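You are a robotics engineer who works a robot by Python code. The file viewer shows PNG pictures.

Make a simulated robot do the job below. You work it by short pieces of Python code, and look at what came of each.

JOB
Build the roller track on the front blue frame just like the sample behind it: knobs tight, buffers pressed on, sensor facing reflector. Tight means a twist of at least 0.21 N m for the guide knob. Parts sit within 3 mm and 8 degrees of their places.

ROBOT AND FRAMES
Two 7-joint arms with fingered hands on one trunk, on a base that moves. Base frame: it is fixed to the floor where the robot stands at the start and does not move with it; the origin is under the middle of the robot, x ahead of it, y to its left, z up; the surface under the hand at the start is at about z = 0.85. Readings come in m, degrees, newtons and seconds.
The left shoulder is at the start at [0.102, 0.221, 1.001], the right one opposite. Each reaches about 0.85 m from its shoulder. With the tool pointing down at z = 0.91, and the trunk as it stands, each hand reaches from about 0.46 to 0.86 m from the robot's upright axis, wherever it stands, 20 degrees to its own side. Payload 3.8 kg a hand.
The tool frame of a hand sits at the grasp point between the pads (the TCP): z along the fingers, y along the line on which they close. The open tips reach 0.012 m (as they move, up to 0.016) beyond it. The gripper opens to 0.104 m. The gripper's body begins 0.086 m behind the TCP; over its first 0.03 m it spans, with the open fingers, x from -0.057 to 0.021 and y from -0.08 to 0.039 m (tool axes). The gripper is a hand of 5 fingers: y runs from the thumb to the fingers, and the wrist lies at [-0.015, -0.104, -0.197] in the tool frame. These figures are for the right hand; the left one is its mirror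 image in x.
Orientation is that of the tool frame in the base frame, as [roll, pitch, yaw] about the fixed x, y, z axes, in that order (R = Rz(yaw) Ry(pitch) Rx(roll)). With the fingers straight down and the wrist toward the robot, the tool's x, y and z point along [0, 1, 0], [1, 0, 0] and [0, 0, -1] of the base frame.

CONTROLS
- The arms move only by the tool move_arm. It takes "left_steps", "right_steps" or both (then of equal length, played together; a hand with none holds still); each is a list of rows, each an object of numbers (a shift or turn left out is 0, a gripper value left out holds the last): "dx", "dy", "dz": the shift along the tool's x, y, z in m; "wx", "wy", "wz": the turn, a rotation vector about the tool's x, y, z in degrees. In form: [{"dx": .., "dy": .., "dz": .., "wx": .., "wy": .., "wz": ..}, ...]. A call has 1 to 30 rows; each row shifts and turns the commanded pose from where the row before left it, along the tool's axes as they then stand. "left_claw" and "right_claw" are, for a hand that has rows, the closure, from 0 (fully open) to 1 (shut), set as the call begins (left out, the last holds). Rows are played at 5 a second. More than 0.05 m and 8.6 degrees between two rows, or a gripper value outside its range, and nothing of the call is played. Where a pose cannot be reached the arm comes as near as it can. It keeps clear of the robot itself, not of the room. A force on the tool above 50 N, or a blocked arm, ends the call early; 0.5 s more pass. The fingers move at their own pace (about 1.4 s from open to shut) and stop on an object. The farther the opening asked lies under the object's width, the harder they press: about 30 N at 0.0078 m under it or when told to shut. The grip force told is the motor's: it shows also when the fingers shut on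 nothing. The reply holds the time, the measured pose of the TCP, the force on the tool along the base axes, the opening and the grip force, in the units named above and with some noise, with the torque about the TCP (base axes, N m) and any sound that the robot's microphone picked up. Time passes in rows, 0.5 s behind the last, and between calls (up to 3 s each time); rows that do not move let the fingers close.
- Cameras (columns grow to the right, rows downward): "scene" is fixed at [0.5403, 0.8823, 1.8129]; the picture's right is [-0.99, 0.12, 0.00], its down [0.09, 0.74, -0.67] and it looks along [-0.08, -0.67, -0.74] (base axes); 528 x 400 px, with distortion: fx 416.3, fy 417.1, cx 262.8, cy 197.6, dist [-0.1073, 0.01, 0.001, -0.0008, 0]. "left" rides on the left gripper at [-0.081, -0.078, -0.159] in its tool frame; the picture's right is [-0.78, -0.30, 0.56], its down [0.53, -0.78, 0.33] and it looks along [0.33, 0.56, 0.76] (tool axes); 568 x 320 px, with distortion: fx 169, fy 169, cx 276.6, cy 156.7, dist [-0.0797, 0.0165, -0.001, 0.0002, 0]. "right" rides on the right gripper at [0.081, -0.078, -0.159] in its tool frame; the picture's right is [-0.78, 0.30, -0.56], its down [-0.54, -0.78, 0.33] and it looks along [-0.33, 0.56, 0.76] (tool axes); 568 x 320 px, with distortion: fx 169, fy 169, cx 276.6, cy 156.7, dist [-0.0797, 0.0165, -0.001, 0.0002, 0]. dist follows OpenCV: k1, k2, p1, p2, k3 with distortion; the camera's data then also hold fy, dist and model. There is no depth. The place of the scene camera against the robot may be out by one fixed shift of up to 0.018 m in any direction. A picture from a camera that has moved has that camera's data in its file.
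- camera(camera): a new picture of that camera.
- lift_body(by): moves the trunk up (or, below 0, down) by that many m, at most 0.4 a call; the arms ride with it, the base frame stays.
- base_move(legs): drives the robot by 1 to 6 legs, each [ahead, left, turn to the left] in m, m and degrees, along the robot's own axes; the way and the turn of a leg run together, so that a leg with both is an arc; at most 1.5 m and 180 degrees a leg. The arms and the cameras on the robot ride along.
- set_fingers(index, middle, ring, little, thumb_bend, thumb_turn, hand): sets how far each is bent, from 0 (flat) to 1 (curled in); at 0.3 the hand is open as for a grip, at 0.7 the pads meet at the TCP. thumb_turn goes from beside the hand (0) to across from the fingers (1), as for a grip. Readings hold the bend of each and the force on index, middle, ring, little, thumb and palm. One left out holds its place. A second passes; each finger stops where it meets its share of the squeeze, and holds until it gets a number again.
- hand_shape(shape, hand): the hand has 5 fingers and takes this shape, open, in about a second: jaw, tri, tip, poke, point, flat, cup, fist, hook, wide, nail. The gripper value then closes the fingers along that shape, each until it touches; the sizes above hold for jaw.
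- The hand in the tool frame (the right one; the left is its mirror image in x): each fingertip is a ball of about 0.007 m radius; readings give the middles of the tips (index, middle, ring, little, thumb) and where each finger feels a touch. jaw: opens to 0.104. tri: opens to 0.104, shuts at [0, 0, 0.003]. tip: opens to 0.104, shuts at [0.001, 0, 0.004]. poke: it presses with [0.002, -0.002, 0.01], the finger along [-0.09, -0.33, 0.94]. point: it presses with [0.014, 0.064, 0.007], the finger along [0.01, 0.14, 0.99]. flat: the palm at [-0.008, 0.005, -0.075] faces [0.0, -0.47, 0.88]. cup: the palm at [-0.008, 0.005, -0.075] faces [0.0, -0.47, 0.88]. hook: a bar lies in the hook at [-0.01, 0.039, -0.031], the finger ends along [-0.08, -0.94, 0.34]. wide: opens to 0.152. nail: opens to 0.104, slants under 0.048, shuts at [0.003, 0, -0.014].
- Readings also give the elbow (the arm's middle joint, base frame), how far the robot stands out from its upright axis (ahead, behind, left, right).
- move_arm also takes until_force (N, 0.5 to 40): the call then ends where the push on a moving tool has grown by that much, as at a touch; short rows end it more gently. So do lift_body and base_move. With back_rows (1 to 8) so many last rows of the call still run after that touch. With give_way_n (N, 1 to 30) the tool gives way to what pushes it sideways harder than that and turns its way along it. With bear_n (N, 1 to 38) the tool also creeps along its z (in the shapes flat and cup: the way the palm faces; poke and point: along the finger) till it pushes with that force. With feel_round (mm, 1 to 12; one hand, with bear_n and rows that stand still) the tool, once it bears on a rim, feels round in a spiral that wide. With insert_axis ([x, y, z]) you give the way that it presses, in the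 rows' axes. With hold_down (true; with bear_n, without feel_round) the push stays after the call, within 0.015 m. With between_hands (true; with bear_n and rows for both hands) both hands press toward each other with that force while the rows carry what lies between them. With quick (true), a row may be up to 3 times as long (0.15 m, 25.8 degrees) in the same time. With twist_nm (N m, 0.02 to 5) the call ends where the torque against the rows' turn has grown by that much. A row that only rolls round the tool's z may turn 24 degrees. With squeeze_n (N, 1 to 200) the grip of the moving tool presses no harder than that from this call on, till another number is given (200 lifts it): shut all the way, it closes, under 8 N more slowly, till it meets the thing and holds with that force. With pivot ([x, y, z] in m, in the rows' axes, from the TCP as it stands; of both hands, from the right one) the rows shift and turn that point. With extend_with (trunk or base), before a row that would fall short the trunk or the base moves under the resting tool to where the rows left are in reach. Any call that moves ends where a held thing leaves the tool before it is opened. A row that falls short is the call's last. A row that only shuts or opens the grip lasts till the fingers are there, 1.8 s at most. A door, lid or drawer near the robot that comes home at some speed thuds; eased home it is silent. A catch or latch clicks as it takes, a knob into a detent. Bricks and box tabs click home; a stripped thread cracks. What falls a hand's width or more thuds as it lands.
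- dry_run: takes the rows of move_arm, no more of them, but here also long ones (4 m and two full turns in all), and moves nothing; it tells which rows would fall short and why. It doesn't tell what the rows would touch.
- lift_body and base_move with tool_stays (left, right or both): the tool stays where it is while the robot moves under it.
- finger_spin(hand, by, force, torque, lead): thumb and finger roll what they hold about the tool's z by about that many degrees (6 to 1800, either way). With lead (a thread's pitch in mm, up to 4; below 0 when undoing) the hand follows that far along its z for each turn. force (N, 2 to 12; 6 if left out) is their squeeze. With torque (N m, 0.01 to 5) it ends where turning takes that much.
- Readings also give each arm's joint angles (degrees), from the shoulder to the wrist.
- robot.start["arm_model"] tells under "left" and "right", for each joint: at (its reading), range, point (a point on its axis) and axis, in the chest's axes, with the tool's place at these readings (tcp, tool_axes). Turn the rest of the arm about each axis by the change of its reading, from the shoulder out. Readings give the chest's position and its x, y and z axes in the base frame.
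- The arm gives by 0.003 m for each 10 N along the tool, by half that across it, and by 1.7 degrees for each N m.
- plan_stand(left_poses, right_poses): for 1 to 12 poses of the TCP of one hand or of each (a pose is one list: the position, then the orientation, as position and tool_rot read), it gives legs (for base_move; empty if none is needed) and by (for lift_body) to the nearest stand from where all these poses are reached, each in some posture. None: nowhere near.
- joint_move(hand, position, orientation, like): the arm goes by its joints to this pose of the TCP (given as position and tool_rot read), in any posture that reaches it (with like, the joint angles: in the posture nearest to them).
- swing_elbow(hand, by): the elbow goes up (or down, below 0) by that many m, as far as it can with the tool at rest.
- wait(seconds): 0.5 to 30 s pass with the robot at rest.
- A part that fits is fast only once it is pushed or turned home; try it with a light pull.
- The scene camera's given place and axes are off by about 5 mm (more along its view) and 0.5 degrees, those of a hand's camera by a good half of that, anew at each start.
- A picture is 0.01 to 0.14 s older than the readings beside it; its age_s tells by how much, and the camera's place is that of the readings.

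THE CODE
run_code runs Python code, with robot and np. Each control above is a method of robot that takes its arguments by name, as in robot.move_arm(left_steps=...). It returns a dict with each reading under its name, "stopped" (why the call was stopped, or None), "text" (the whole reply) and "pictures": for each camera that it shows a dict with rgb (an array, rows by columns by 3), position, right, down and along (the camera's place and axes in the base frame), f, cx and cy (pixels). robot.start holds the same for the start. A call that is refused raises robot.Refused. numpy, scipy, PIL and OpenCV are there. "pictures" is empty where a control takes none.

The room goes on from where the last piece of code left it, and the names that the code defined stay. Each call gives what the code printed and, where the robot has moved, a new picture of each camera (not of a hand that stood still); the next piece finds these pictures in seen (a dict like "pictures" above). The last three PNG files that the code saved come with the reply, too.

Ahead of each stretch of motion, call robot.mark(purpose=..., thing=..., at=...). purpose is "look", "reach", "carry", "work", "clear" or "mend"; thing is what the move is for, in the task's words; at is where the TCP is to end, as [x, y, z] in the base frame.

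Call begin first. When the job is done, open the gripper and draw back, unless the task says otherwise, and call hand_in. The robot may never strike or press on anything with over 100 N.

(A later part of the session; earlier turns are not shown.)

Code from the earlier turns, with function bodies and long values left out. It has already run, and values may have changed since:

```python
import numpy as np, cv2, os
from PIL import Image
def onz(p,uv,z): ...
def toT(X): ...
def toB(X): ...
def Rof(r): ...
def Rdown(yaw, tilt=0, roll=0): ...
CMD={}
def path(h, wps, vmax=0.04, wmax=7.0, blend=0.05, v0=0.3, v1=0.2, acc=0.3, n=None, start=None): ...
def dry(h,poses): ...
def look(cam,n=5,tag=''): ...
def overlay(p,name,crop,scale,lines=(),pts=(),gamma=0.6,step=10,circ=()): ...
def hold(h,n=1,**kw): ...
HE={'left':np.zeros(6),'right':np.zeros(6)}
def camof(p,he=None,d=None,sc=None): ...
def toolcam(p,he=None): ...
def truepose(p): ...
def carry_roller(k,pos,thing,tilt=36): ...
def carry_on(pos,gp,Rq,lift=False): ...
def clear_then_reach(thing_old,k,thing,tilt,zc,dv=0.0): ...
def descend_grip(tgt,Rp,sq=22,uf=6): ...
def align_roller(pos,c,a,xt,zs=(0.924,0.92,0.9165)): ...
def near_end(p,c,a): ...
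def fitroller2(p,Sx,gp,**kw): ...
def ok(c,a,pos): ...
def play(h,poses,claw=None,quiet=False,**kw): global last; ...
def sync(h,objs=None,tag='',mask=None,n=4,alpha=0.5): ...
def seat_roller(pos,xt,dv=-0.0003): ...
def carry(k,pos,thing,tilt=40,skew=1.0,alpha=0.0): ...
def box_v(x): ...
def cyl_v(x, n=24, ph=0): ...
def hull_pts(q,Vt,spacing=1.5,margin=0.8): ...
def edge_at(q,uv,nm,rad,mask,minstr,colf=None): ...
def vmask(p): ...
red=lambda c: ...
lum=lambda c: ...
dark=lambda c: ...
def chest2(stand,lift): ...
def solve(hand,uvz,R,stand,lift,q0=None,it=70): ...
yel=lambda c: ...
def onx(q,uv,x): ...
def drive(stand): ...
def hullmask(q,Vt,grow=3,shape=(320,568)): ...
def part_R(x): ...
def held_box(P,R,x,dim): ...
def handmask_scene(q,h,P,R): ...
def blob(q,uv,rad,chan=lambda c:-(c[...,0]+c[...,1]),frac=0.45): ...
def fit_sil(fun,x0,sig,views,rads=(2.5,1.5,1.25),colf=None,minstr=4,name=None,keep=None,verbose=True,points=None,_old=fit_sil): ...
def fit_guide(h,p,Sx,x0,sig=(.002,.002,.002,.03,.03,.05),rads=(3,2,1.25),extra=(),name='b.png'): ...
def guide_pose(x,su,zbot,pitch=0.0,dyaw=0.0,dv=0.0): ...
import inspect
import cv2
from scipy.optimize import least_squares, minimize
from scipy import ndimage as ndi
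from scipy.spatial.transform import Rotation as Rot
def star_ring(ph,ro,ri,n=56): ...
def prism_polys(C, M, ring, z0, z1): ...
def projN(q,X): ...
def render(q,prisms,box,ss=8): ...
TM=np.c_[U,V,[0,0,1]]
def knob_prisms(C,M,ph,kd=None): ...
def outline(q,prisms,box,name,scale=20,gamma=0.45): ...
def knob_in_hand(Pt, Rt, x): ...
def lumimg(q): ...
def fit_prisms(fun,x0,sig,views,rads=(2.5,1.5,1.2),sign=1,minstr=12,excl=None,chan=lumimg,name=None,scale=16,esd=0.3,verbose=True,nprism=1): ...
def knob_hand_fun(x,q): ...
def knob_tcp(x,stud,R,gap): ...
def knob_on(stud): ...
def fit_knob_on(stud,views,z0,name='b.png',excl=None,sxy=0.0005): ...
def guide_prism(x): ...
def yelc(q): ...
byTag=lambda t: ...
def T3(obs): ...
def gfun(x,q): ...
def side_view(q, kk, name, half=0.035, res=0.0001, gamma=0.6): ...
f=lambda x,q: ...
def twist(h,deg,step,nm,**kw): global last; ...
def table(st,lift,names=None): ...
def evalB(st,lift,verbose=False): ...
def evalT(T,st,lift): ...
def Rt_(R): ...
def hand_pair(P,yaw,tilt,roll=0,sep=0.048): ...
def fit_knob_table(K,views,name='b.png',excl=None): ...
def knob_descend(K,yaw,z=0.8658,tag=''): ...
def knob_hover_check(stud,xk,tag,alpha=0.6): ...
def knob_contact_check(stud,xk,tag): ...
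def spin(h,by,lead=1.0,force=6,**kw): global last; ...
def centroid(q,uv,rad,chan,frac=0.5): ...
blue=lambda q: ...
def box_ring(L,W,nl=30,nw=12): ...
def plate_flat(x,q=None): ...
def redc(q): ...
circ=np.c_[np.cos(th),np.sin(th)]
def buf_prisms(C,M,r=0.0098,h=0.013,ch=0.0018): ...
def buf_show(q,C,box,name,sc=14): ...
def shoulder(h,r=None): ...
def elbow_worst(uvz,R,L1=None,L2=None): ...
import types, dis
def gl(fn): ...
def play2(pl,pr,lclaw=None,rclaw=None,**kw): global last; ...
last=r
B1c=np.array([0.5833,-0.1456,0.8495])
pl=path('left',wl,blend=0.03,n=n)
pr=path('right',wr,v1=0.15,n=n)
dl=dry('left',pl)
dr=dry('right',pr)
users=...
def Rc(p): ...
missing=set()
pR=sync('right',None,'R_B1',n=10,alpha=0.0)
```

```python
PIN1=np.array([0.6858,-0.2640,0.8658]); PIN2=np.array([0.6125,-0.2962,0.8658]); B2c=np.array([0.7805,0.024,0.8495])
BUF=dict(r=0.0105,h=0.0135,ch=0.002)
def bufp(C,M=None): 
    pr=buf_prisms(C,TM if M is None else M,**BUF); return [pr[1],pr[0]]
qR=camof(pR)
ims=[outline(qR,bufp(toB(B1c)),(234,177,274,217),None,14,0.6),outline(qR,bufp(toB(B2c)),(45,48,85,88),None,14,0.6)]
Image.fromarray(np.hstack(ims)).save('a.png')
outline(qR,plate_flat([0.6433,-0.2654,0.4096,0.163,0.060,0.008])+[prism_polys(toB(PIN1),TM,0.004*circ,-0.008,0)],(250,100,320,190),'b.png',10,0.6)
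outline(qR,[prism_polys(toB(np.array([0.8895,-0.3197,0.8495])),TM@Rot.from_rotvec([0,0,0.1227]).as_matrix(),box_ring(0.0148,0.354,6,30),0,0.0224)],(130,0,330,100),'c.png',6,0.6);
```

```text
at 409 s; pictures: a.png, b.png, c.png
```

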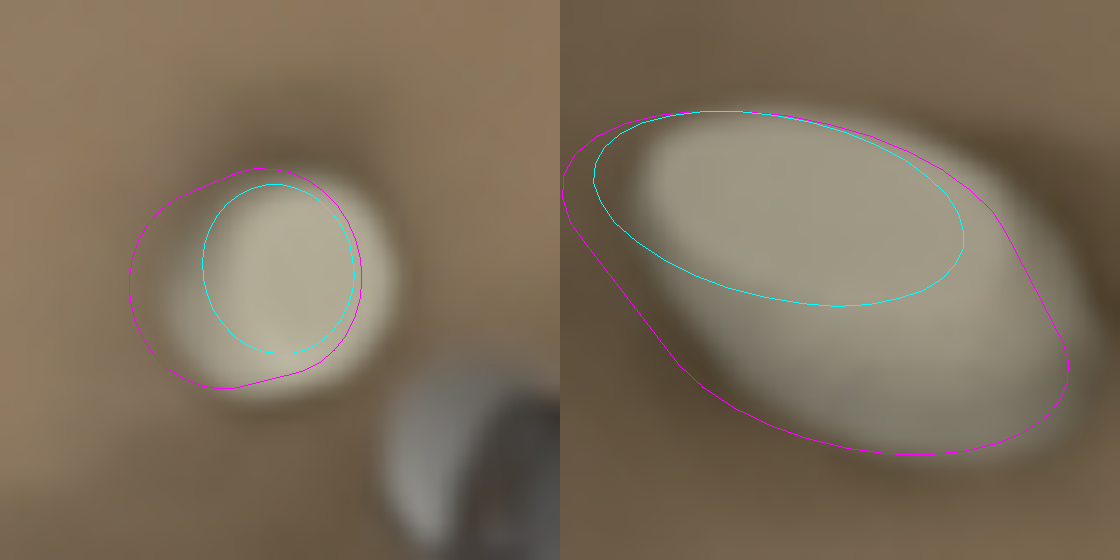

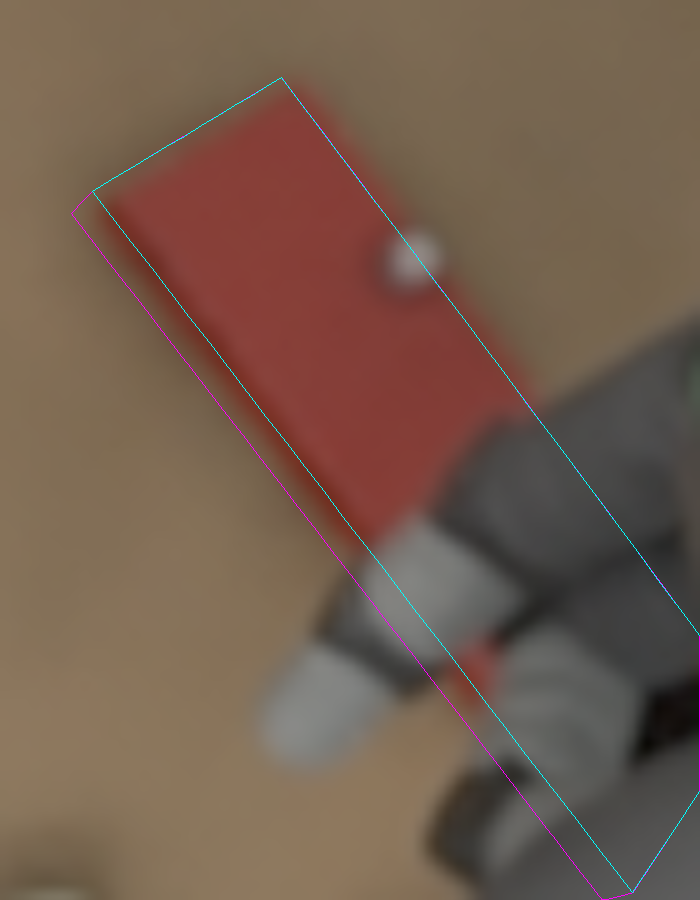

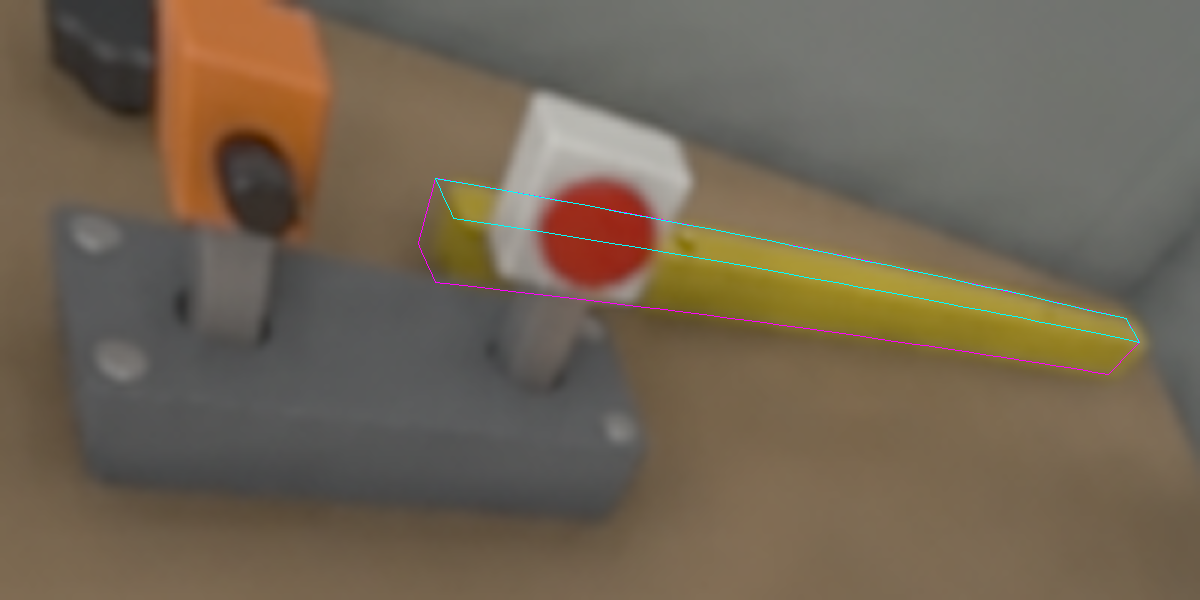

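```python
def edges_of(q,pr,chan,sign,rad=3,minstr=6,excl=None,nprism=None,Lc=None):
    H_,W_=q['rgb'].shape[:2]; L_=chan(q) if Lc is None else Lc
    allp=np.vstack([projN(q,np.vstack(ab)) for ab in pr])
    box=(int(allp[:,0].min())-4,int(allp[:,1].min())-4,int(allp[:,0].max())+5,int(allp[:,1].max())+5)
    m=render(q,pr,box,8); dt=cv2.distanceTransform(m,cv2.DIST_L2,3)/8; obs=[]
    g=lambda P_:dt[int(round((P_[1]-box[1]+0.5)*8-0.5)),int(round((P_[0]-box[0]+0.5)*8-0.5))]
    for pi in range(nprism or len(pr)):
        for ri in (0,1):
            A=projN(q,pr[pi][ri]); T_=np.roll(A,-1,0)-np.roll(A,1,0); Nn=np.c_[T_[:,1],-T_[:,0]]; Nn/=np.linalg.norm(Nn,axis=1)[:,None]+1e-9
            if np.mean(np.sum(Nn*(A-A.mean(0)),1))<0: Nn=-Nn
            for i in range(len(A)):
                if not(4<A[i,0]<W_-5 and 4<A[i,1]<H_-5): continue
                if g(A[i])>0.3 or g(A[i]+0.6*Nn[i])>0: continue
                if excl and any(cv2.pointPolygonTest(np.array(pl_,np.float32),(float(A[i,0]),float(A[i,1])),False)>=0 for pl_ in excl): continue
                s=np.arange(-rad-0.5,rad+0.51,0.1); Pp=A[i]+s[:,None]*Nn[i]
                v=ndi.map_coordinates(L_,[Pp[:,1],Pp[:,0]],order=3,mode='nearest',prefilter=False)
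                dd=sign*(v[10:]-v[:-10]); k=int(np.argmax(dd))
                if dd[k]<minstr or k==0 or k==len(dd)-1: continue
                obs.append((pr[pi][ri][i],A[i]+s[5+k]*Nn[i],Nn[i]))
    return obs
def yeln(q):
    im=q['f32']; return 200*((im[...,0]+im[...,1])/2-im[...,2])/(im.sum(2)/1.5+20)
def bluec(q): return q['f32'][...,2]
G2pr=[prism_polys(toB(np.array([0.8895,-0.3197,0.8495])),TM@Rot.from_rotvec([0,0,0.1227]).as_matrix(),box_ring(0.0148,0.354,6,30),0,0.0224)]
PLpr=plate_flat([0.6433,-0.2654,0.4096,0.163,0.060,0.008])
G1pr=guide_prism([0.3737,0.3022,0,0.8992,0.0148,0.0224])
def sphere_obs(q,C,r,rad,sign=-1,arc=None,minstr=4):
    dirn=C-q['position']; dirn/=np.linalg.norm(dirn); e1=np.cross(dirn,q['down']); e1/=np.linalg.norm(e1); e2=np.cross(dirn,e1)
    X=C+r*(circ[:,:1]*e1+circ[:,1:]*e2); A=projN(q,X); c=projN(q,C)[0]; out=[]; L_=bluec(q)
    for i in range(len(A)):
        n_=(A[i]-c)/np.linalg.norm(A[i]-c); ang=np.degrees(np.arctan2(n_[1],n_[0]))%360
        if arc and not (arc[0]<=ang<=arc[1]): continue
        s=np.arange(-rad-0.5,rad+0.51,0.1); Pp=A[i]+s[:,None]*n_
        v=ndi.map_coordinates(L_,[Pp[:,1],Pp[:,0]],order=3,mode='nearest',prefilter=False); dd=sign*(v[10:]-v[:-10]); k=int(np.argmax(dd))
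        if dd[k]<minstr or k==0 or k==len(dd)-1: continue
        out.append((X[i],A[i]+s[5+k]*n_,n_))
    return out
# index tip as the calibrated left camera sees it
for tg in ['kAg','kBg','kB']:
    p_=byTag(tg); q_=camof(p_); Pt,Rt=truepose(p_); C=Pt+Rt@np.array(p_['read']['left_fingertips'][0])
    o=sphere_obs(q_,C,0.006,2.5,arc=(0,130)); print(tg,p_['read']['left_fingertips'][0],[round(float((e-projN(q_,X)[0])@n),1) for X,e,n in o])
RV=[byTag('R_B1'),byTag('R_standB'),byTag('R_afterdrive')]
overlay(camof(RV[1]),'a.png',(0,60,330,300),4,gamma=0.7,step=20)
```

```text
kAg [-0.0001, 0.0283, 0.0036] [-1.2, -0.8, -0.3, -0.2, -0.2, -0.2, -0.1, -0.1, -0.2, -0.1, 0.1]
kBg [-0.0003, 0.0282, 0.0041] [0.1, -0.1, -0.1, -0.1, -0.2, -0.1, 0.0, 0.0, 0.1, 0.3, 0.3]
kB [-0.0003, 0.0282, 0.0041] [0.2, 0.0, -0.1, -0.2, -0.2, -0.1, 0.0, 0.0, 0.1, 0.3, 0.4]
at 409 s; pictures: a.png
```

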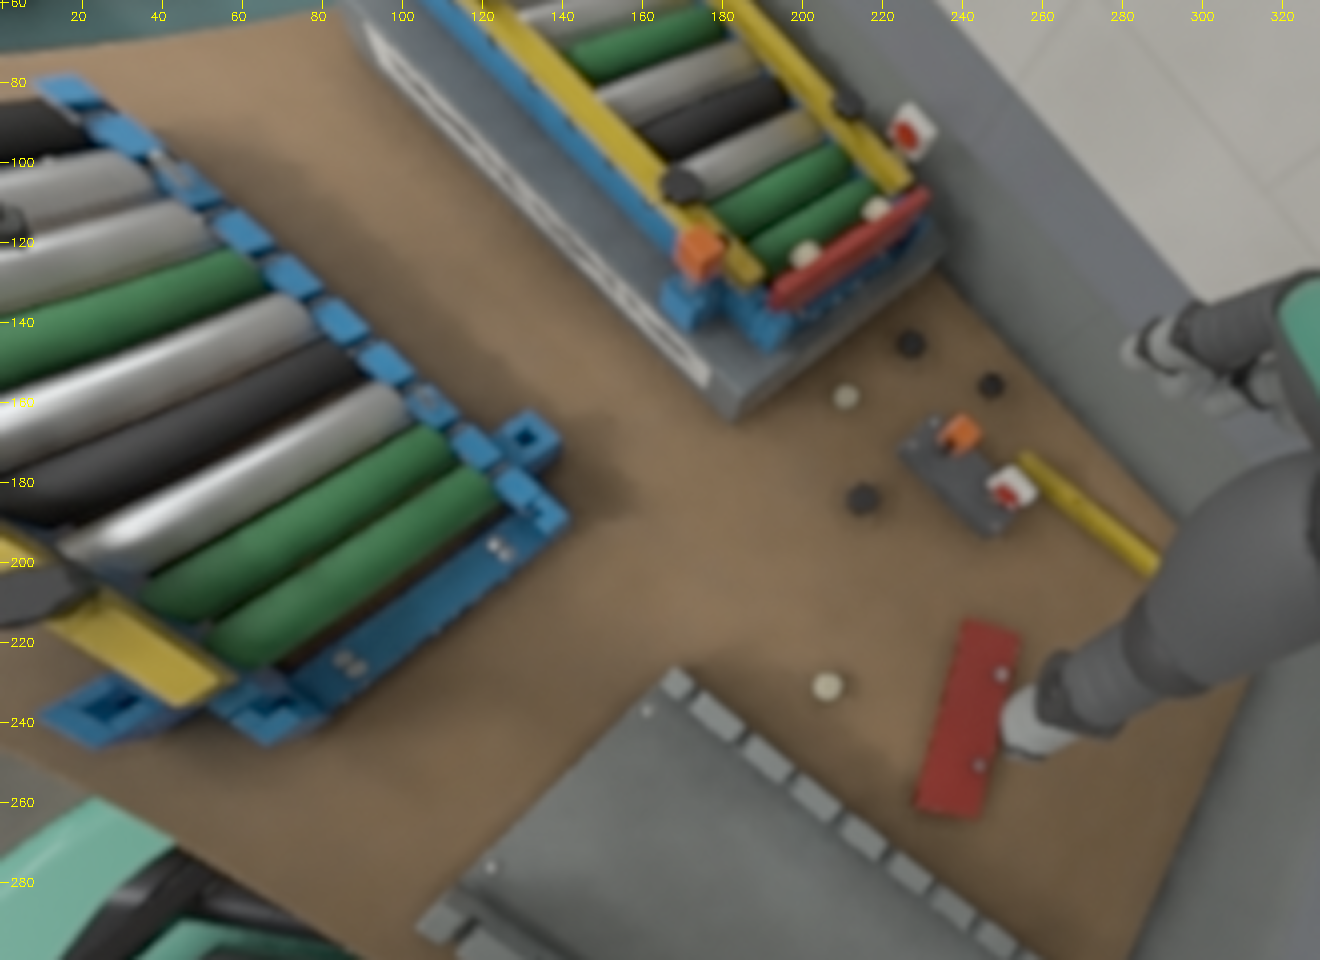

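```python
RCAL=[]   # (view, builder(q)->list of (X,e,n), weight)
def pt_obs(q,X,uv,rad,chan,frac=0.5):
    e=centroid(q,uv,rad,chan,frac); return [(toB(np.array(X)),e,np.array([1.,0])),(toB(np.array(X)),e,np.array([0,1.]))]
negl=lambda q:-lumimg(q)
def obs_RB1(q,p,rad):
    Pt,Rt=truepose(p)
    o=edges_of(q,bufp(toB(B1c)),bluec,-1,rad,4)+edges_of(q,bufp(toB(B2c)),bluec,-1,rad,4)
    o+=edges_of(q,PLpr,redc,-1,rad,8,excl=[[(280,156),(298,138),(330,120),(400,120),(400,260),(270,260),(270,165)],[(288,120),(296,120),(296,130),(288,130)]])
    o+=edges_of(q,G2pr,yeln,-1,rad,6,excl=[[(210,10),(247,10),(247,60),(210,60)]])
    o+=pt_obs(q,PIN1-[0,0,0.001],(291,125),5,bluec)*3
    return o
def obs_RsB(q,p,rad):
    o=edges_of(q,PLpr,redc,-1,rad,8,excl=[[(246,228),(270,228),(270,252),(246,252)]])
    for X,uv,ch in [(B1c+[0,0,0.011],(206.3,231.3),bluec),(B2c+[0,0,0.011],(211,158.7),bluec),((0.717,-0.0555,0.862),(215.2,184.3),negl),((0.9046,-0.0666,0.862),(247.3,155.8),negl),((0.8683,0.0213,0.862),(227.2,145.5),negl)]:
        o+=pt_obs(q,X,uv,7,ch)*3
    o+=pt_obs(q,(0.5673,0.1518,0.89),(131,169),4,negl)*2
    o+=edges_of(q,G2pr,yeln,-1,rad,6,excl=[[(286,170),(400,170),(400,300),(286,300)],[(240,176),(260,176),(260,190),(240,190)]])
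    return o
RCAL=[(byTag('R_B1'),obs_RB1,True),(byTag('R_standB'),obs_RsB,False)]
def calib_right(rads=(3.5,2.5,2)):
    he=HE['right'].copy(); ds=np.zeros((len(RCAL),6)); sd=np.r_[[0.0006]*3,[0.0012]*3]
    for rad in rads:
        O=[];TP=[]
        for k,(p,fn,tip) in enumerate(RCAL):
            q=camof(p,he=he,d=ds[k]); o=fn(q,p,rad); O.append((np.array([a[0] for a in o]),np.array([a[1] for a in o]),np.array([a[2] for a in o])))
            if tip:
                qt=toolcam(p,he); o=sphere_obs(qt,np.array(p['read']['right_fingertips'][0]),0.006,rad,arc=(50,180))
                TP.append((np.array([a[0] for a in o]),np.array([a[1] for a in o]),np.array([a[2] for a in o])) if o else None)
            else: TP.append(None)
        def resf(z):
            he_=z[:6]; out=[he_/np.r_[[0.003]*3,[0.006]*3]]
            for k,(p,fn,tip) in enumerate(RCAL):
                d_=z[6+6*k:12+6*k]; X,e,n=O[k]; out.append(d_/sd)
                out.append(np.sum((projN(camof(p,he=he_,d=d_),X)-e)*n,1)/0.9)
                if TP[k] is not None:
                    X,e,n=TP[k]; out.append(np.sum((projN(toolcam(p,he_),X)-e)*n,1)/0.9)
            return np.concatenate(out)
        s=least_squares(resf,np.r_[he,ds.ravel()],loss='soft_l1',x_scale=1e-3); he=s.x[:6]; ds=s.x[6:].reshape(-1,6)
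        print(rad,[len(o[0]) for o in O],'rms',round(float(np.sqrt(np.mean(s.fun**2))*0.9),2),he.round(4))
    print(ds.round(4), np.sqrt(np.diag(np.linalg.inv(s.jac.T@s.jac)))[:6].round(4))
    for k,(p,fn,tip) in enumerate(RCAL): p['d']=ds[k]
    HE['right']=he
calib_right()
qR=camof(pR)
ims=[outline(qR,bufp(toB(B1c)),(234,177,274,217),None,14,0.6),outline(qR,bufp(toB(B2c)),(45,48,85,88),None,14,0.6)]
Image.fromarray(np.hstack(ims)).save('a.png')
outline(qR,PLpr,(250,100,320,190),'b.png',10,0.6);
```

```text
3.5 [164, 135] rms 0.85 [ 0.0006 -0.0003  0.001   0.0028  0.0022 -0.0041]
2.5 [163, 133] rms 0.7 [ 0.0008 -0.0003  0.0009  0.0023  0.0019 -0.0037]
2 [159, 132] rms 0.66 [ 0.0009 -0.0003  0.0007  0.0026  0.0017 -0.0038]
[[ 0.0002  0.0028  0.0001  0.0012 -0.0001  0.0002]
 [ 0.0006 -0.0004 -0.0002 -0.0006 -0.0007 -0.0001]] [0.001  0.0006 0.0007 0.0017 0.0021 0.0017]
at 409 s; pictures: a.png, b.png
```

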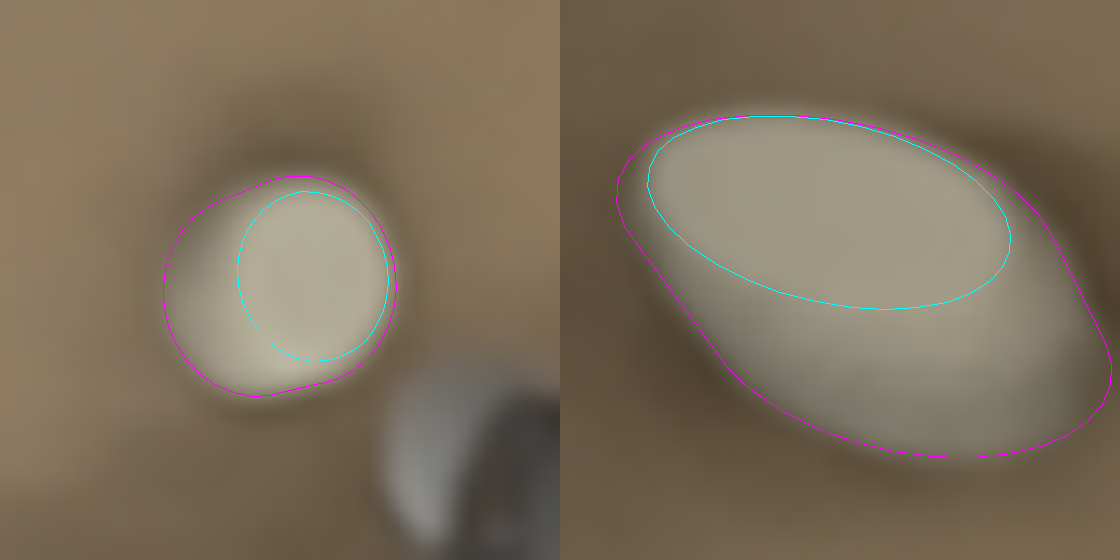

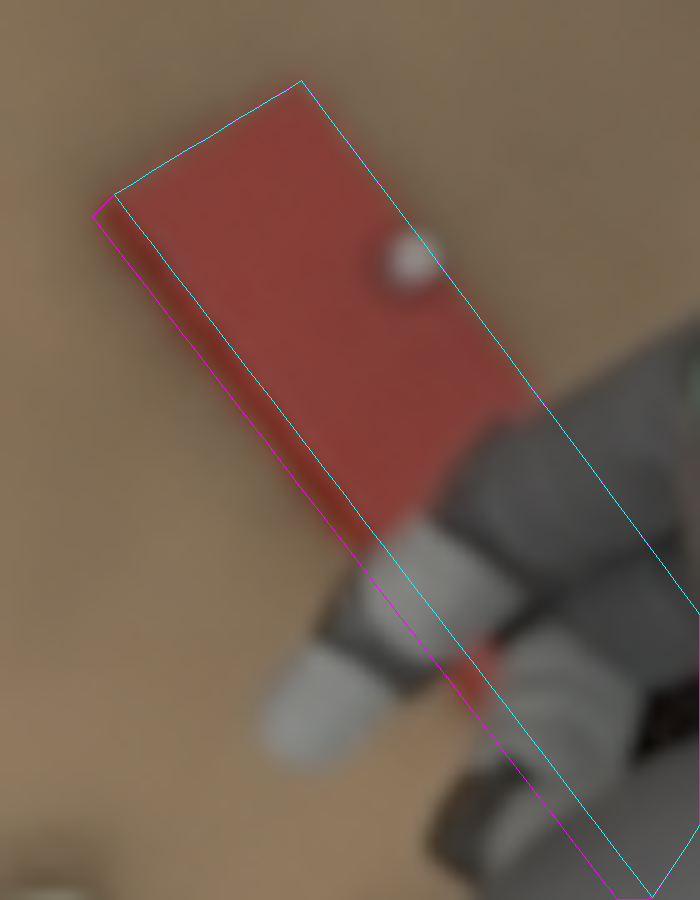

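```python
def resync(h,p,alpha=1.0):
    P_,R_=truepose(p); P0_,R0_=CMD[h]; w=Rot.from_matrix(R_@R0_.T).as_rotvec()
    print(' resync mm',(toT(P_-P0_)*1000).round(1),'deg',toT(np.degrees(w)).round(2))
    CMD[h]=(P0_+alpha*(P_-P0_),Rot.from_rotvec(alpha*w).as_matrix()@R0_)
resync('right',pR,0.85)
Rk=Rdown(-45)
Pg=np.array([B1c[0],B1c[1],0.862])-toT(Rk@np.array([0.0,-0.0005,0]))
ps=path('right',[(Pg+[0,0,0.025],Rk),(Pg,Rk)],vmax=0.014,blend=0.012)
r=play('right',ps,until_force=4)
pR2=sync('right',None,'R_B1g',n=10,alpha=0.0)
def buf_tool_fun(x,q):
    M=Rot.from_rotvec([x[3],x[4],0]).as_matrix()@np.array([[0,1,0],[1,0,0],[0,0,-1.]])
    return bufp(np.array(x[:3]),M)
def fit_buf_tool(p,x0,sig,excl=None,name='b.png'):
    qt=toolcam(p)
    return fit_prisms(buf_tool_fun,x0,sig,[qt],sign=-1,chan=bluec,minstr=5,excl=excl,name=name,nprism=2,rads=(3,2,1.5),esd=0.5)
zb=toT(np.array(r['right_position']))[2]-0.8495
xb=fit_buf_tool(pR2,[0,0,zb,0,0],[0.003,0.003,0.0007,0.002,0.002])
qt=toolcam(pR2); o=sphere_obs(qt,np.array(r['right_fingertips'][0]),0.006,2.5,arc=(50,180)); print([round(float((e-projN(qt,X)[0])@n),1) for X,e,n in o]); print(r['right_fingertips'])
```

```text
resync mm [ 1.9  2.9 -0.2] deg [-0.04  0.2  -0.02]
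t 411.5 stopped: None
right uvz [ 0.5816 -0.1487  0.8612] F [-1.2 -1.3  2.5] T [-0.04 -0.05 -0.03] w 0.0339 gf 0.0 ff [2.7, 0.1, 0.0, 0.1, 0.0, 0.0] q [94.5, 57.9, -101.7, 120.8, -129.4, 100.0, -55.3] elb [ 0.411 -0.394  1.132]
 rows 7 err mm [-2.1 -2.8 -0.8] deg [ 0.    0.28 -0.2 ]
right_touch: [[0.0024, 0.0277, 0.0127], -, -, -, -]
 true-cmd mm [-2.4 -2.5  0.1] deg [-0.06  0.25 -0.15]
 n 36 rms px 0.3 x [ 0.001  -0.001   0.0119  0.     -0.    ] sd [0.0005 0.0004 0.0008 0.002  0.002 ] grow -0.36
[0.4, 0.4, 0.4, 0.4, 0.5, 0.6, 0.5, 0.5, 0.4, 0.3, 0.2]
[[-0.0001, 0.0245, 0.004], [-0.0084, -0.0035, -0.0467], [-0.0248, -0.0072, -0.0548], [-0.0361, -0.0077, -0.0624], [0.0002, -0.026, 0.004]]
at 412 s; pictures: scene, right, b.png
```

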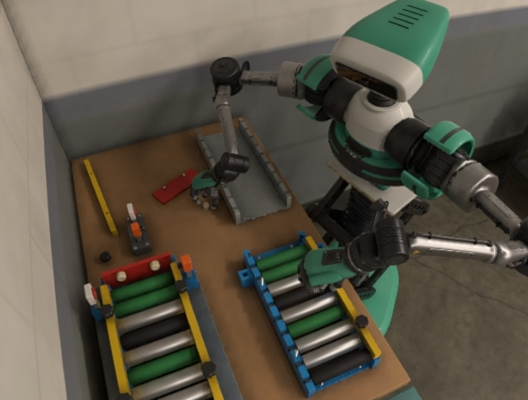

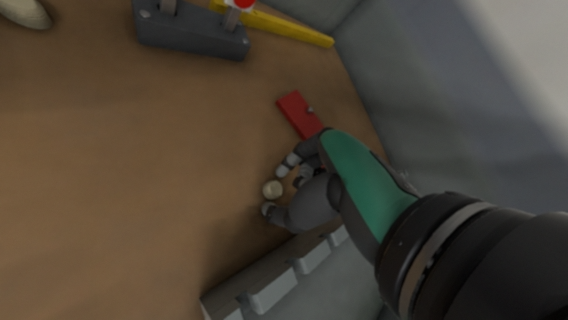

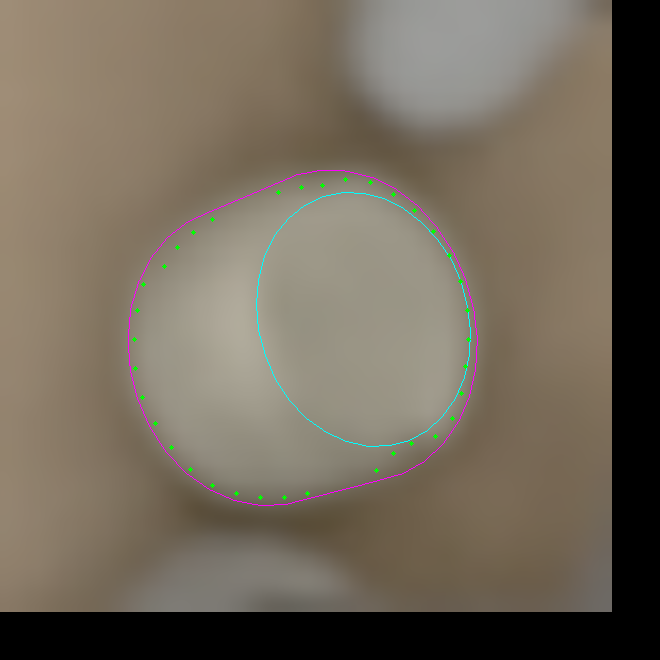

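```python
P0_,R0_=CMD['right']
r=play('right',[(P0_+R0_@np.array([0.0007,0,-0.0022]),R0_)])
r=hold('right',1,claw=1.0,squeeze_n=14)
print(r['right_fingertips'])
robot.mark(purpose='carry',thing='first buffer',at=[float(a) for a in toB(PIN2+[0,0,0.005])])
xb=np.array([0.0002,0,0.0135,0,0])
Rp=Rdown(-55); Ph=knob_tcp(xb,PIN2,Rp,0.018)
t0=toT(CMD['right'][0])
ps=path('right',[(t0+[0.001,-0.003,0.045],None),(Ph+[-0.003,0.012,0.012],Rp),(Ph,Rp)],blend=0.025,v0=0.2,v1=0.15,vmax=0.035)
print(len(ps),dry('right',ps)[:60])
r=play('right',ps)
pR3=sync('right',None,'R_pin2h',n=10,alpha=0.0)
EXB={0:[[(255,198),(275,196),(290,205),(255,210)]]}
xb2=fit_buf_tool(pR3,xb,[0.001,0.001,0.001,0.04,0.08],excl=EXB)
qR=camof(pR3)
outline(qR,[prism_polys(toB(PIN2),TM,0.004*circ,-0.008,0)]+PLpr,(210,100,320,240),'a.png',8,0.6);
```

```text
t 412.3 stopped: None
right uvz [ 0.5843 -0.1474  0.8623] F [-0.1  0.   0.6] T [ 0.02 -0.01  0.01] w 0.0376 gf 0.0 ff [0.0, 0.0, 0.0, 0.0, 0.1, 0.0] q [94.6, 57.7, -101.5, 120.7, -129.2, 100.1, -55.5] elb [ 0.411 -0.391  1.131]
 rows 1 err mm [ 0.2 -2.  -1.9] deg [-0.    0.28 -0.  ]
t 414.0 stopped: None
right uvz [ 0.5844 -0.1475  0.8623] F [ 0.4  0.2 -0.6] T [ 0.02 -0.03 -0.01] w 0.0163 gf 13.9 ff [13.5, 0.0, 0.0, 0.1, 13.3, 0.0] q [94.6, 57.7, -101.5, 120.7, -129.2, 100.1, -55.5] elb [ 0.412 -0.393  1.133]
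 rows 1 err mm [ 0.2 -2.1 -1.9] deg [-0.    0.28 -0.  ]
left_mean force: [-0.02, 0.04, 0.09] |right_mean force: [0.32, 0.09, 0.02] |right_touch: [[0.0012, 0.009, 0.0031], -, -, -, [0.0002, -0.0106, 0.0022]]
[[0.0013, 0.0123, 0.0045], [-0.009, -0.0032, -0.053], [-0.0239, -0.0069, -0.0615], [-0.0356, -0.0071, -0.0678], [-0.0004, -0.0171, 0.0026]]
9 every row is in reach
right fingertips at the last pose, as 
t 416.5 stopped: None
right uvz [ 0.6108 -0.2969  0.8942] F [-0.6 -0.6 -0.1] T [-0.01 -0.04  0.02] w 0.0163 gf 14.1 ff [13.5, 0.1, 0.0, 0.1, 13.2, 0.1] q [99.1, 79.6, -100.8, 118.8, -129.1, 94.9, -69.0] elb [ 0.33  -0.468  1.146]
 rows 9 err mm [-1.5 -0.6 -3.1] deg [-0.11  0.16 -0.1 ]
right_touch: [[0.0007, 0.0086, 0.0031], -, -, -, [0.0005, -0.011, 0.0019]]
 true-cmd mm [-1.1 -1.9 -2.5] deg [-0.13  0.18 -0.11]
 n 13 rms px 0.19 x [-0.0004  0.0006  0.013   0.0075  0.0135] sd [0.0006 0.0006 0.001  0.0392 0.0651] grow -0.03
at 416 s; pictures: scene, right, b.png, a.png
```

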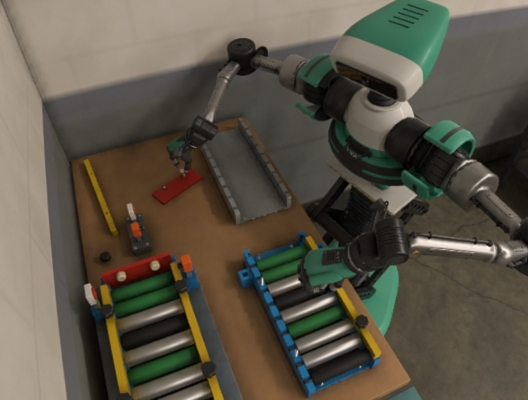

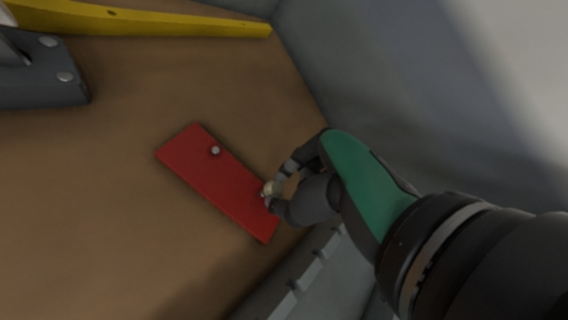

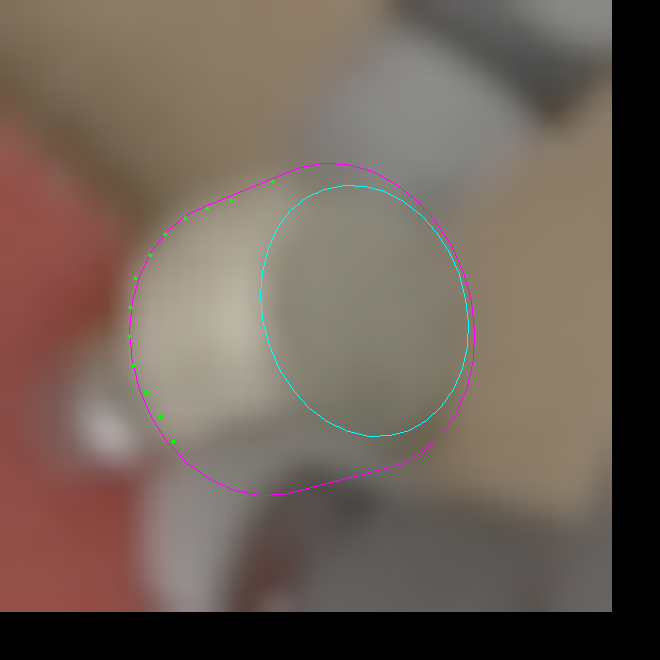

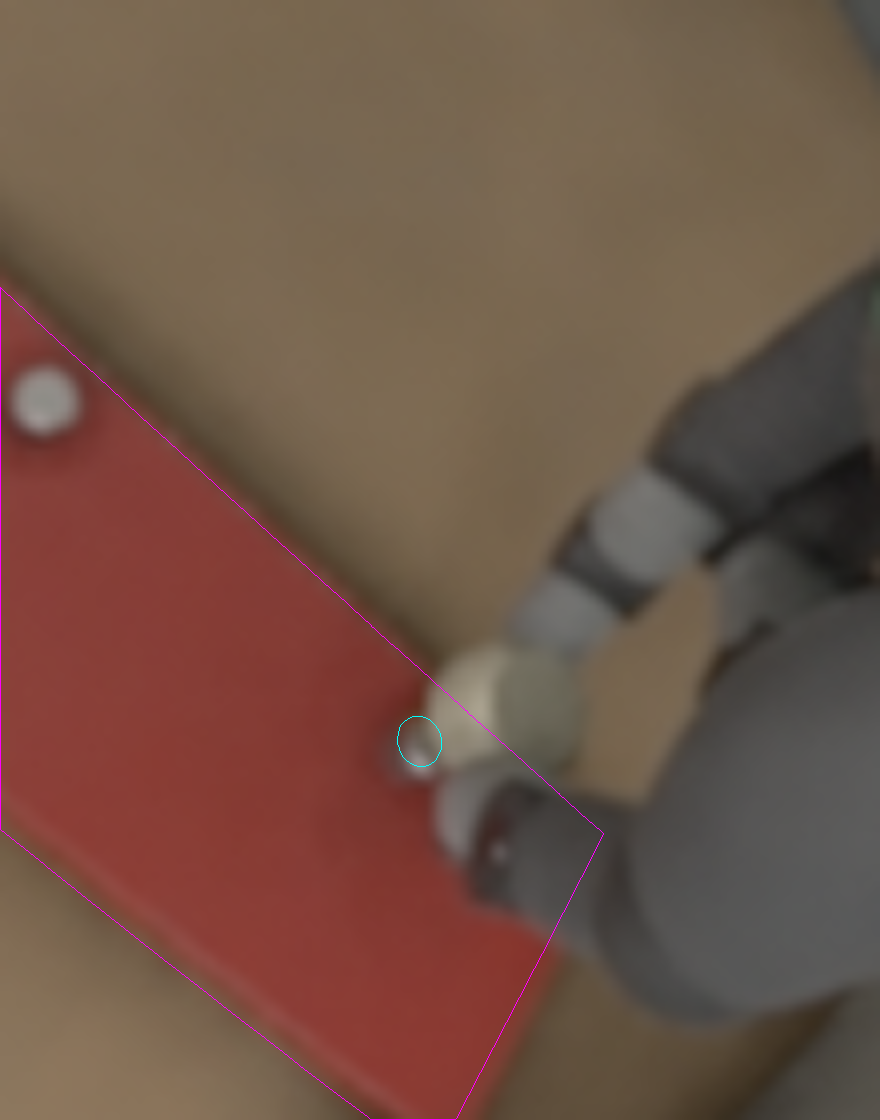

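```python
def obs_Rp2(q,p,rad):
    o=edges_of(q,PLpr,redc,-1,rad,8,excl=[[(255,175),(320,150),(320,225),(277,222),(255,200)]])
    o+=edges_of(q,G2pr,yeln,-1,rad,6,excl=[[(0,0),(30,0),(30,60),(0,60)]])
    return o
def obs_RB1g(q,p,rad):
    o=edges_of(q,PLpr,redc,-1,rad,8,excl=[[(298,138),(322,122),(400,100),(400,260),(270,260),(270,165)],[(306,104),(316,104),(316,116),(306,116)]])
    o+=edges_of(q,G2pr,yeln,-1,rad,6,excl=[[(200,0),(260,0),(260,40),(200,40)]])
    o+=edges_of(q,bufp(toB(B1c)),bluec,-1,rad,4)
    return o
RCAL+= [(pR2,obs_RB1g,True),(pR3,obs_Rp2,False)]
calib_right()
qR=camof(pR3); Pt,Rt=truepose(pR3)
e1=centroid(qR,(215.3,149.8),9,bluec); print(e1,[np.round(toT(onz(qR,e1,z)),4) for z in (0.864,0.8655)])
ax_=np.array([np.cos(0.4096),np.sin(0.4096)]); ay_=np.array([-ax_[1],ax_[0]])
for nm,P_ in [('pin1 R',toT(onz(qR,e1,0.8655))),('PIN1',PIN1),('PIN2',PIN2)]:
    d_=np.ravel(P_)[:2]-[0.6433,-0.2654]; print(nm,round(d_@ax_,4),round(d_@ay_,4))
outline(qR,[prism_polys(toB(PIN2),TM,0.004*circ,-0.008,0)],(245,172,290,212),'a.png',20,0.6)
outline(qR,PLpr+[prism_polys(toB(PIN1),TM,0.004*circ,-0.008,0)],(150,115,290,250),'c.png',7,0.6)
xb2=fit_buf_tool(pR3,[0.0006,-0.001,0.0128,0,0],[0.0007,0.0007,0.001,0.04,0.08],excl=EXB)
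print('pin2 in tool',Rt.T@(toB(PIN2)-Pt))
```

```text
3.5 [163, 135, 115, 110] rms 0.76 [ 0.001  -0.0006 -0.0002  0.0026  0.0061 -0.0062]
2.5 [163, 132, 115, 120] rms 0.71 [ 0.0006 -0.0006 -0.0002  0.0027  0.0079 -0.0065]
2 [161, 132, 114, 122] rms 0.7 [ 0.0005 -0.0006 -0.0003  0.0029  0.0081 -0.0067]
[[-0.0003  0.001  -0.0009  0.0001  0.0002  0.0002]
 [ 0.0022 -0.0028 -0.0001 -0.0023 -0.0015 -0.0005]
 [ 0.001   0.0021  0.0006  0.0002 -0.0002  0.0003]
 [ 0.0011  0.0016 -0.0005  0.0044 -0.0007  0.0002]] [0.0008 0.0005 0.0007 0.0015 0.0025 0.0015]
[215.1    149.5972] [array([ 0.6868, -0.2648,  0.864 ]), array([ 0.6863, -0.2642,  0.8655])]
pin1 R 0.04 -0.016
PIN1 0.0395 -0.0156
PIN2 -0.0405 -0.016
 n 14 rms px 0.37 x [ 0.0006 -0.0001  0.0122  0.0043  0.0347] sd [0.0005 0.0007 0.0011 0.0385 0.0662] grow -0.01
pin2 in tool [ 0.0002 -0.0007  0.0285]
at 416 s; pictures: a.png, c.png, b.png
```

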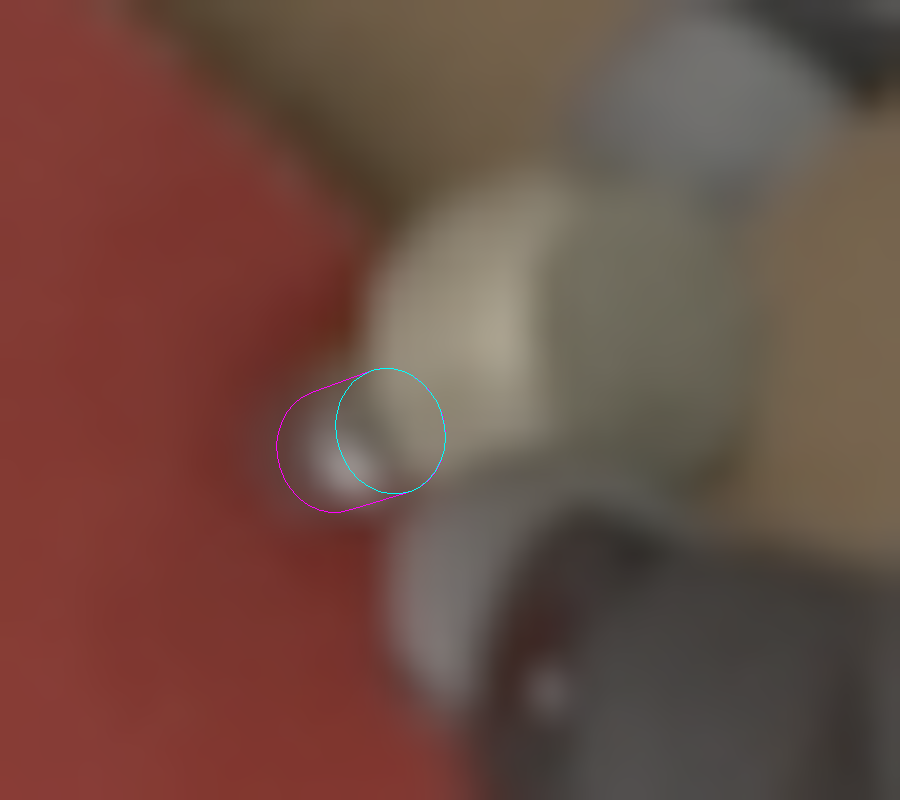

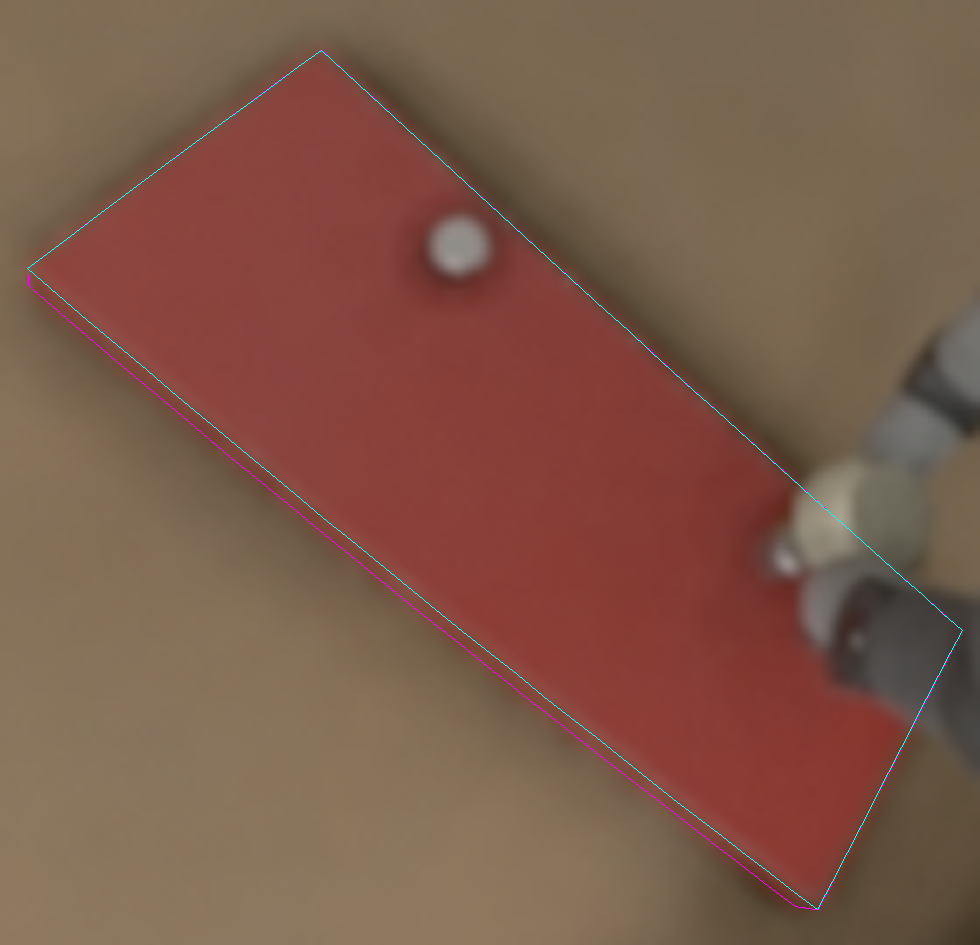

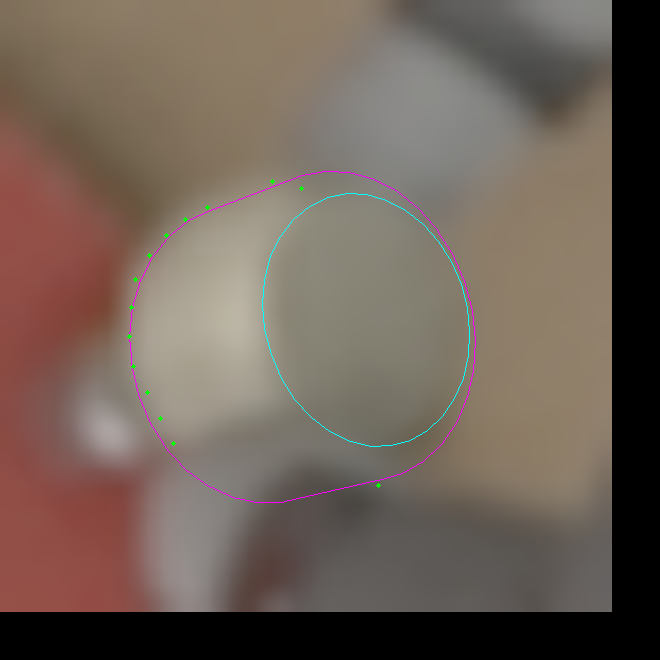

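```python
P0_,R0_=CMD['right']; z_h=toT(np.array(last['right_position']))[2]
ps=[(P0_+R0_@np.array([0.0007,-0.001,dz]),R0_) for dz in [0.004,0.008,0.012,0.0145,0.0165,0.0185,0.0205,0.0225,0.0245]]
r=play('right',ps,until_force=3)
print('went down',z_h-toT(np.array(r['right_position']))[2], r.get('sound'))
pR4=sync('right',None,'R_pin2c',n=10,alpha=0.0)
xb3=fit_buf_tool(pR4,xb2,[0.0007,0.0007,0.001,0.04,0.08],excl=EXB)
```

```text
t 418.6 stopped: None
right uvz [ 0.6106 -0.2942  0.8729] F [0.5 0.3 1.8] T [-0.02  0.04  0.01] w 0.0162 gf 14.3 ff [14.0, 0.0, 0.0, 0.0, 13.2, 0.0] q [96.5, 78.6, -102.0, 117.9, -131.0, 92.6, -66.8] elb [ 0.332 -0.466  1.138]
 rows 9 err mm [-1.7  0.8  0.1] deg [-0.06  0.08 -0.2 ]
right_touch: [[0.0016, 0.0089, 0.0035], -, -, -, [-0.0006, -0.0111, 0.0023]]
went down 0.021299999999999986 None
 true-cmd mm [-1.2 -0.2 -0.5] deg [-0.15  0.1  -0.14]
 n 24 rms px 0.47 x [ 0.0005  0.      0.0121 -0.0025  0.0495] sd [0.0005 0.0005 0.0008 0.0383 0.0641] grow -0.08
at 419 s; pictures: scene, right, b.png
```

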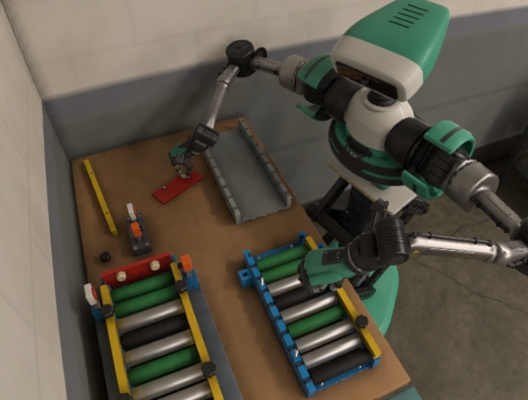

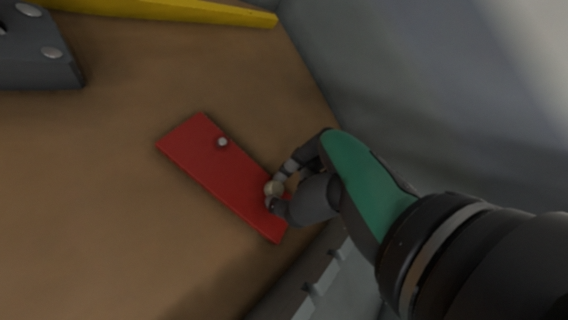

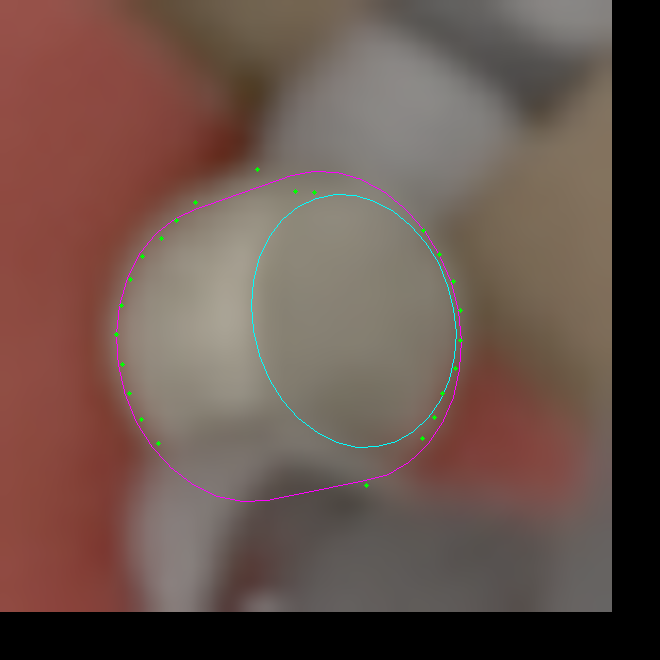

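```python
robot.mark(purpose='work',thing='first buffer',at=[float(a) for a in toB(np.array([PIN2[0],PIN2[1],0.870]))])
P0_,R0_=CMD['right']
ps=[(P0_+R0_@np.array([0,0,dz]),R0_) for dz in np.arange(1,9)*0.0015]
r=play('right',ps,until_force=22,claw=1.0,squeeze_n=25)
print([ (k,v) for k,v in r.items() if 'sound' in k or 'hear' in k]); print(r['text'][-200:]); print(r['right_fingertips'])
pR5=sync('right',None,'R_pin2p',n=10,alpha=0.0)
xb4=fit_buf_tool(pR5,xb3,[0.0007,0.0007,0.002,0.04,0.08],excl=EXB)
```

```text
t 420.6 stopped: None
right uvz [ 0.6115 -0.2943  0.8711] F [-3.9 -0.8 22.8] T [ 0.17  0.1  -0.04] w 0.0136 gf 25.3 ff [27.2, 0.0, 0.0, 0.1, 41.7, 0.0] q [95.9, 78.4, -102.0, 117.5, -131.4, 91.8, -66.3] elb [ 0.333 -0.464  1.14 ]
heard snap
 rows 8 err mm [-0.8  0.8 10.3] deg [ 0.01 -0.36 -0.3 ]
right_touch: [[0.0008, 0.0104, 0.0056], -, -, -, [-0.0008, -0.013, 0.0048]] |heard: snap
[('heard', 'snap')]
.0009, 30.5]
stands out: [0.537, 0.367, 0.565, 0.568]
chest position: [0.0773, 0.0083, 1.1537]
chest axes: [[0.8537, 0.5026, -0.1364], [-0.5076, 0.8616, -0.0016], [0.1167, 0.0706, 0.9907]]
heard: snap
[[0.0004, 0.0137, 0.0041], [-0.0076, -0.0011, -0.0583], [-0.0246, -0.0051, -0.0655], [-0.0376, -0.0048, -0.071], [-0.0012, -0.0143, 0.0013]]
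 true-cmd mm [-1.3  0.1 10.2] deg [ 0.   -0.38 -0.24]
 n 22 rms px 0.24 x [ 0.0004  0.0008  0.0101  0.0186 -0.0234] sd [0.0006 0.0007 0.0013 0.0451 0.0777] grow -0.11
at 421 s; pictures: scene, b.png
```

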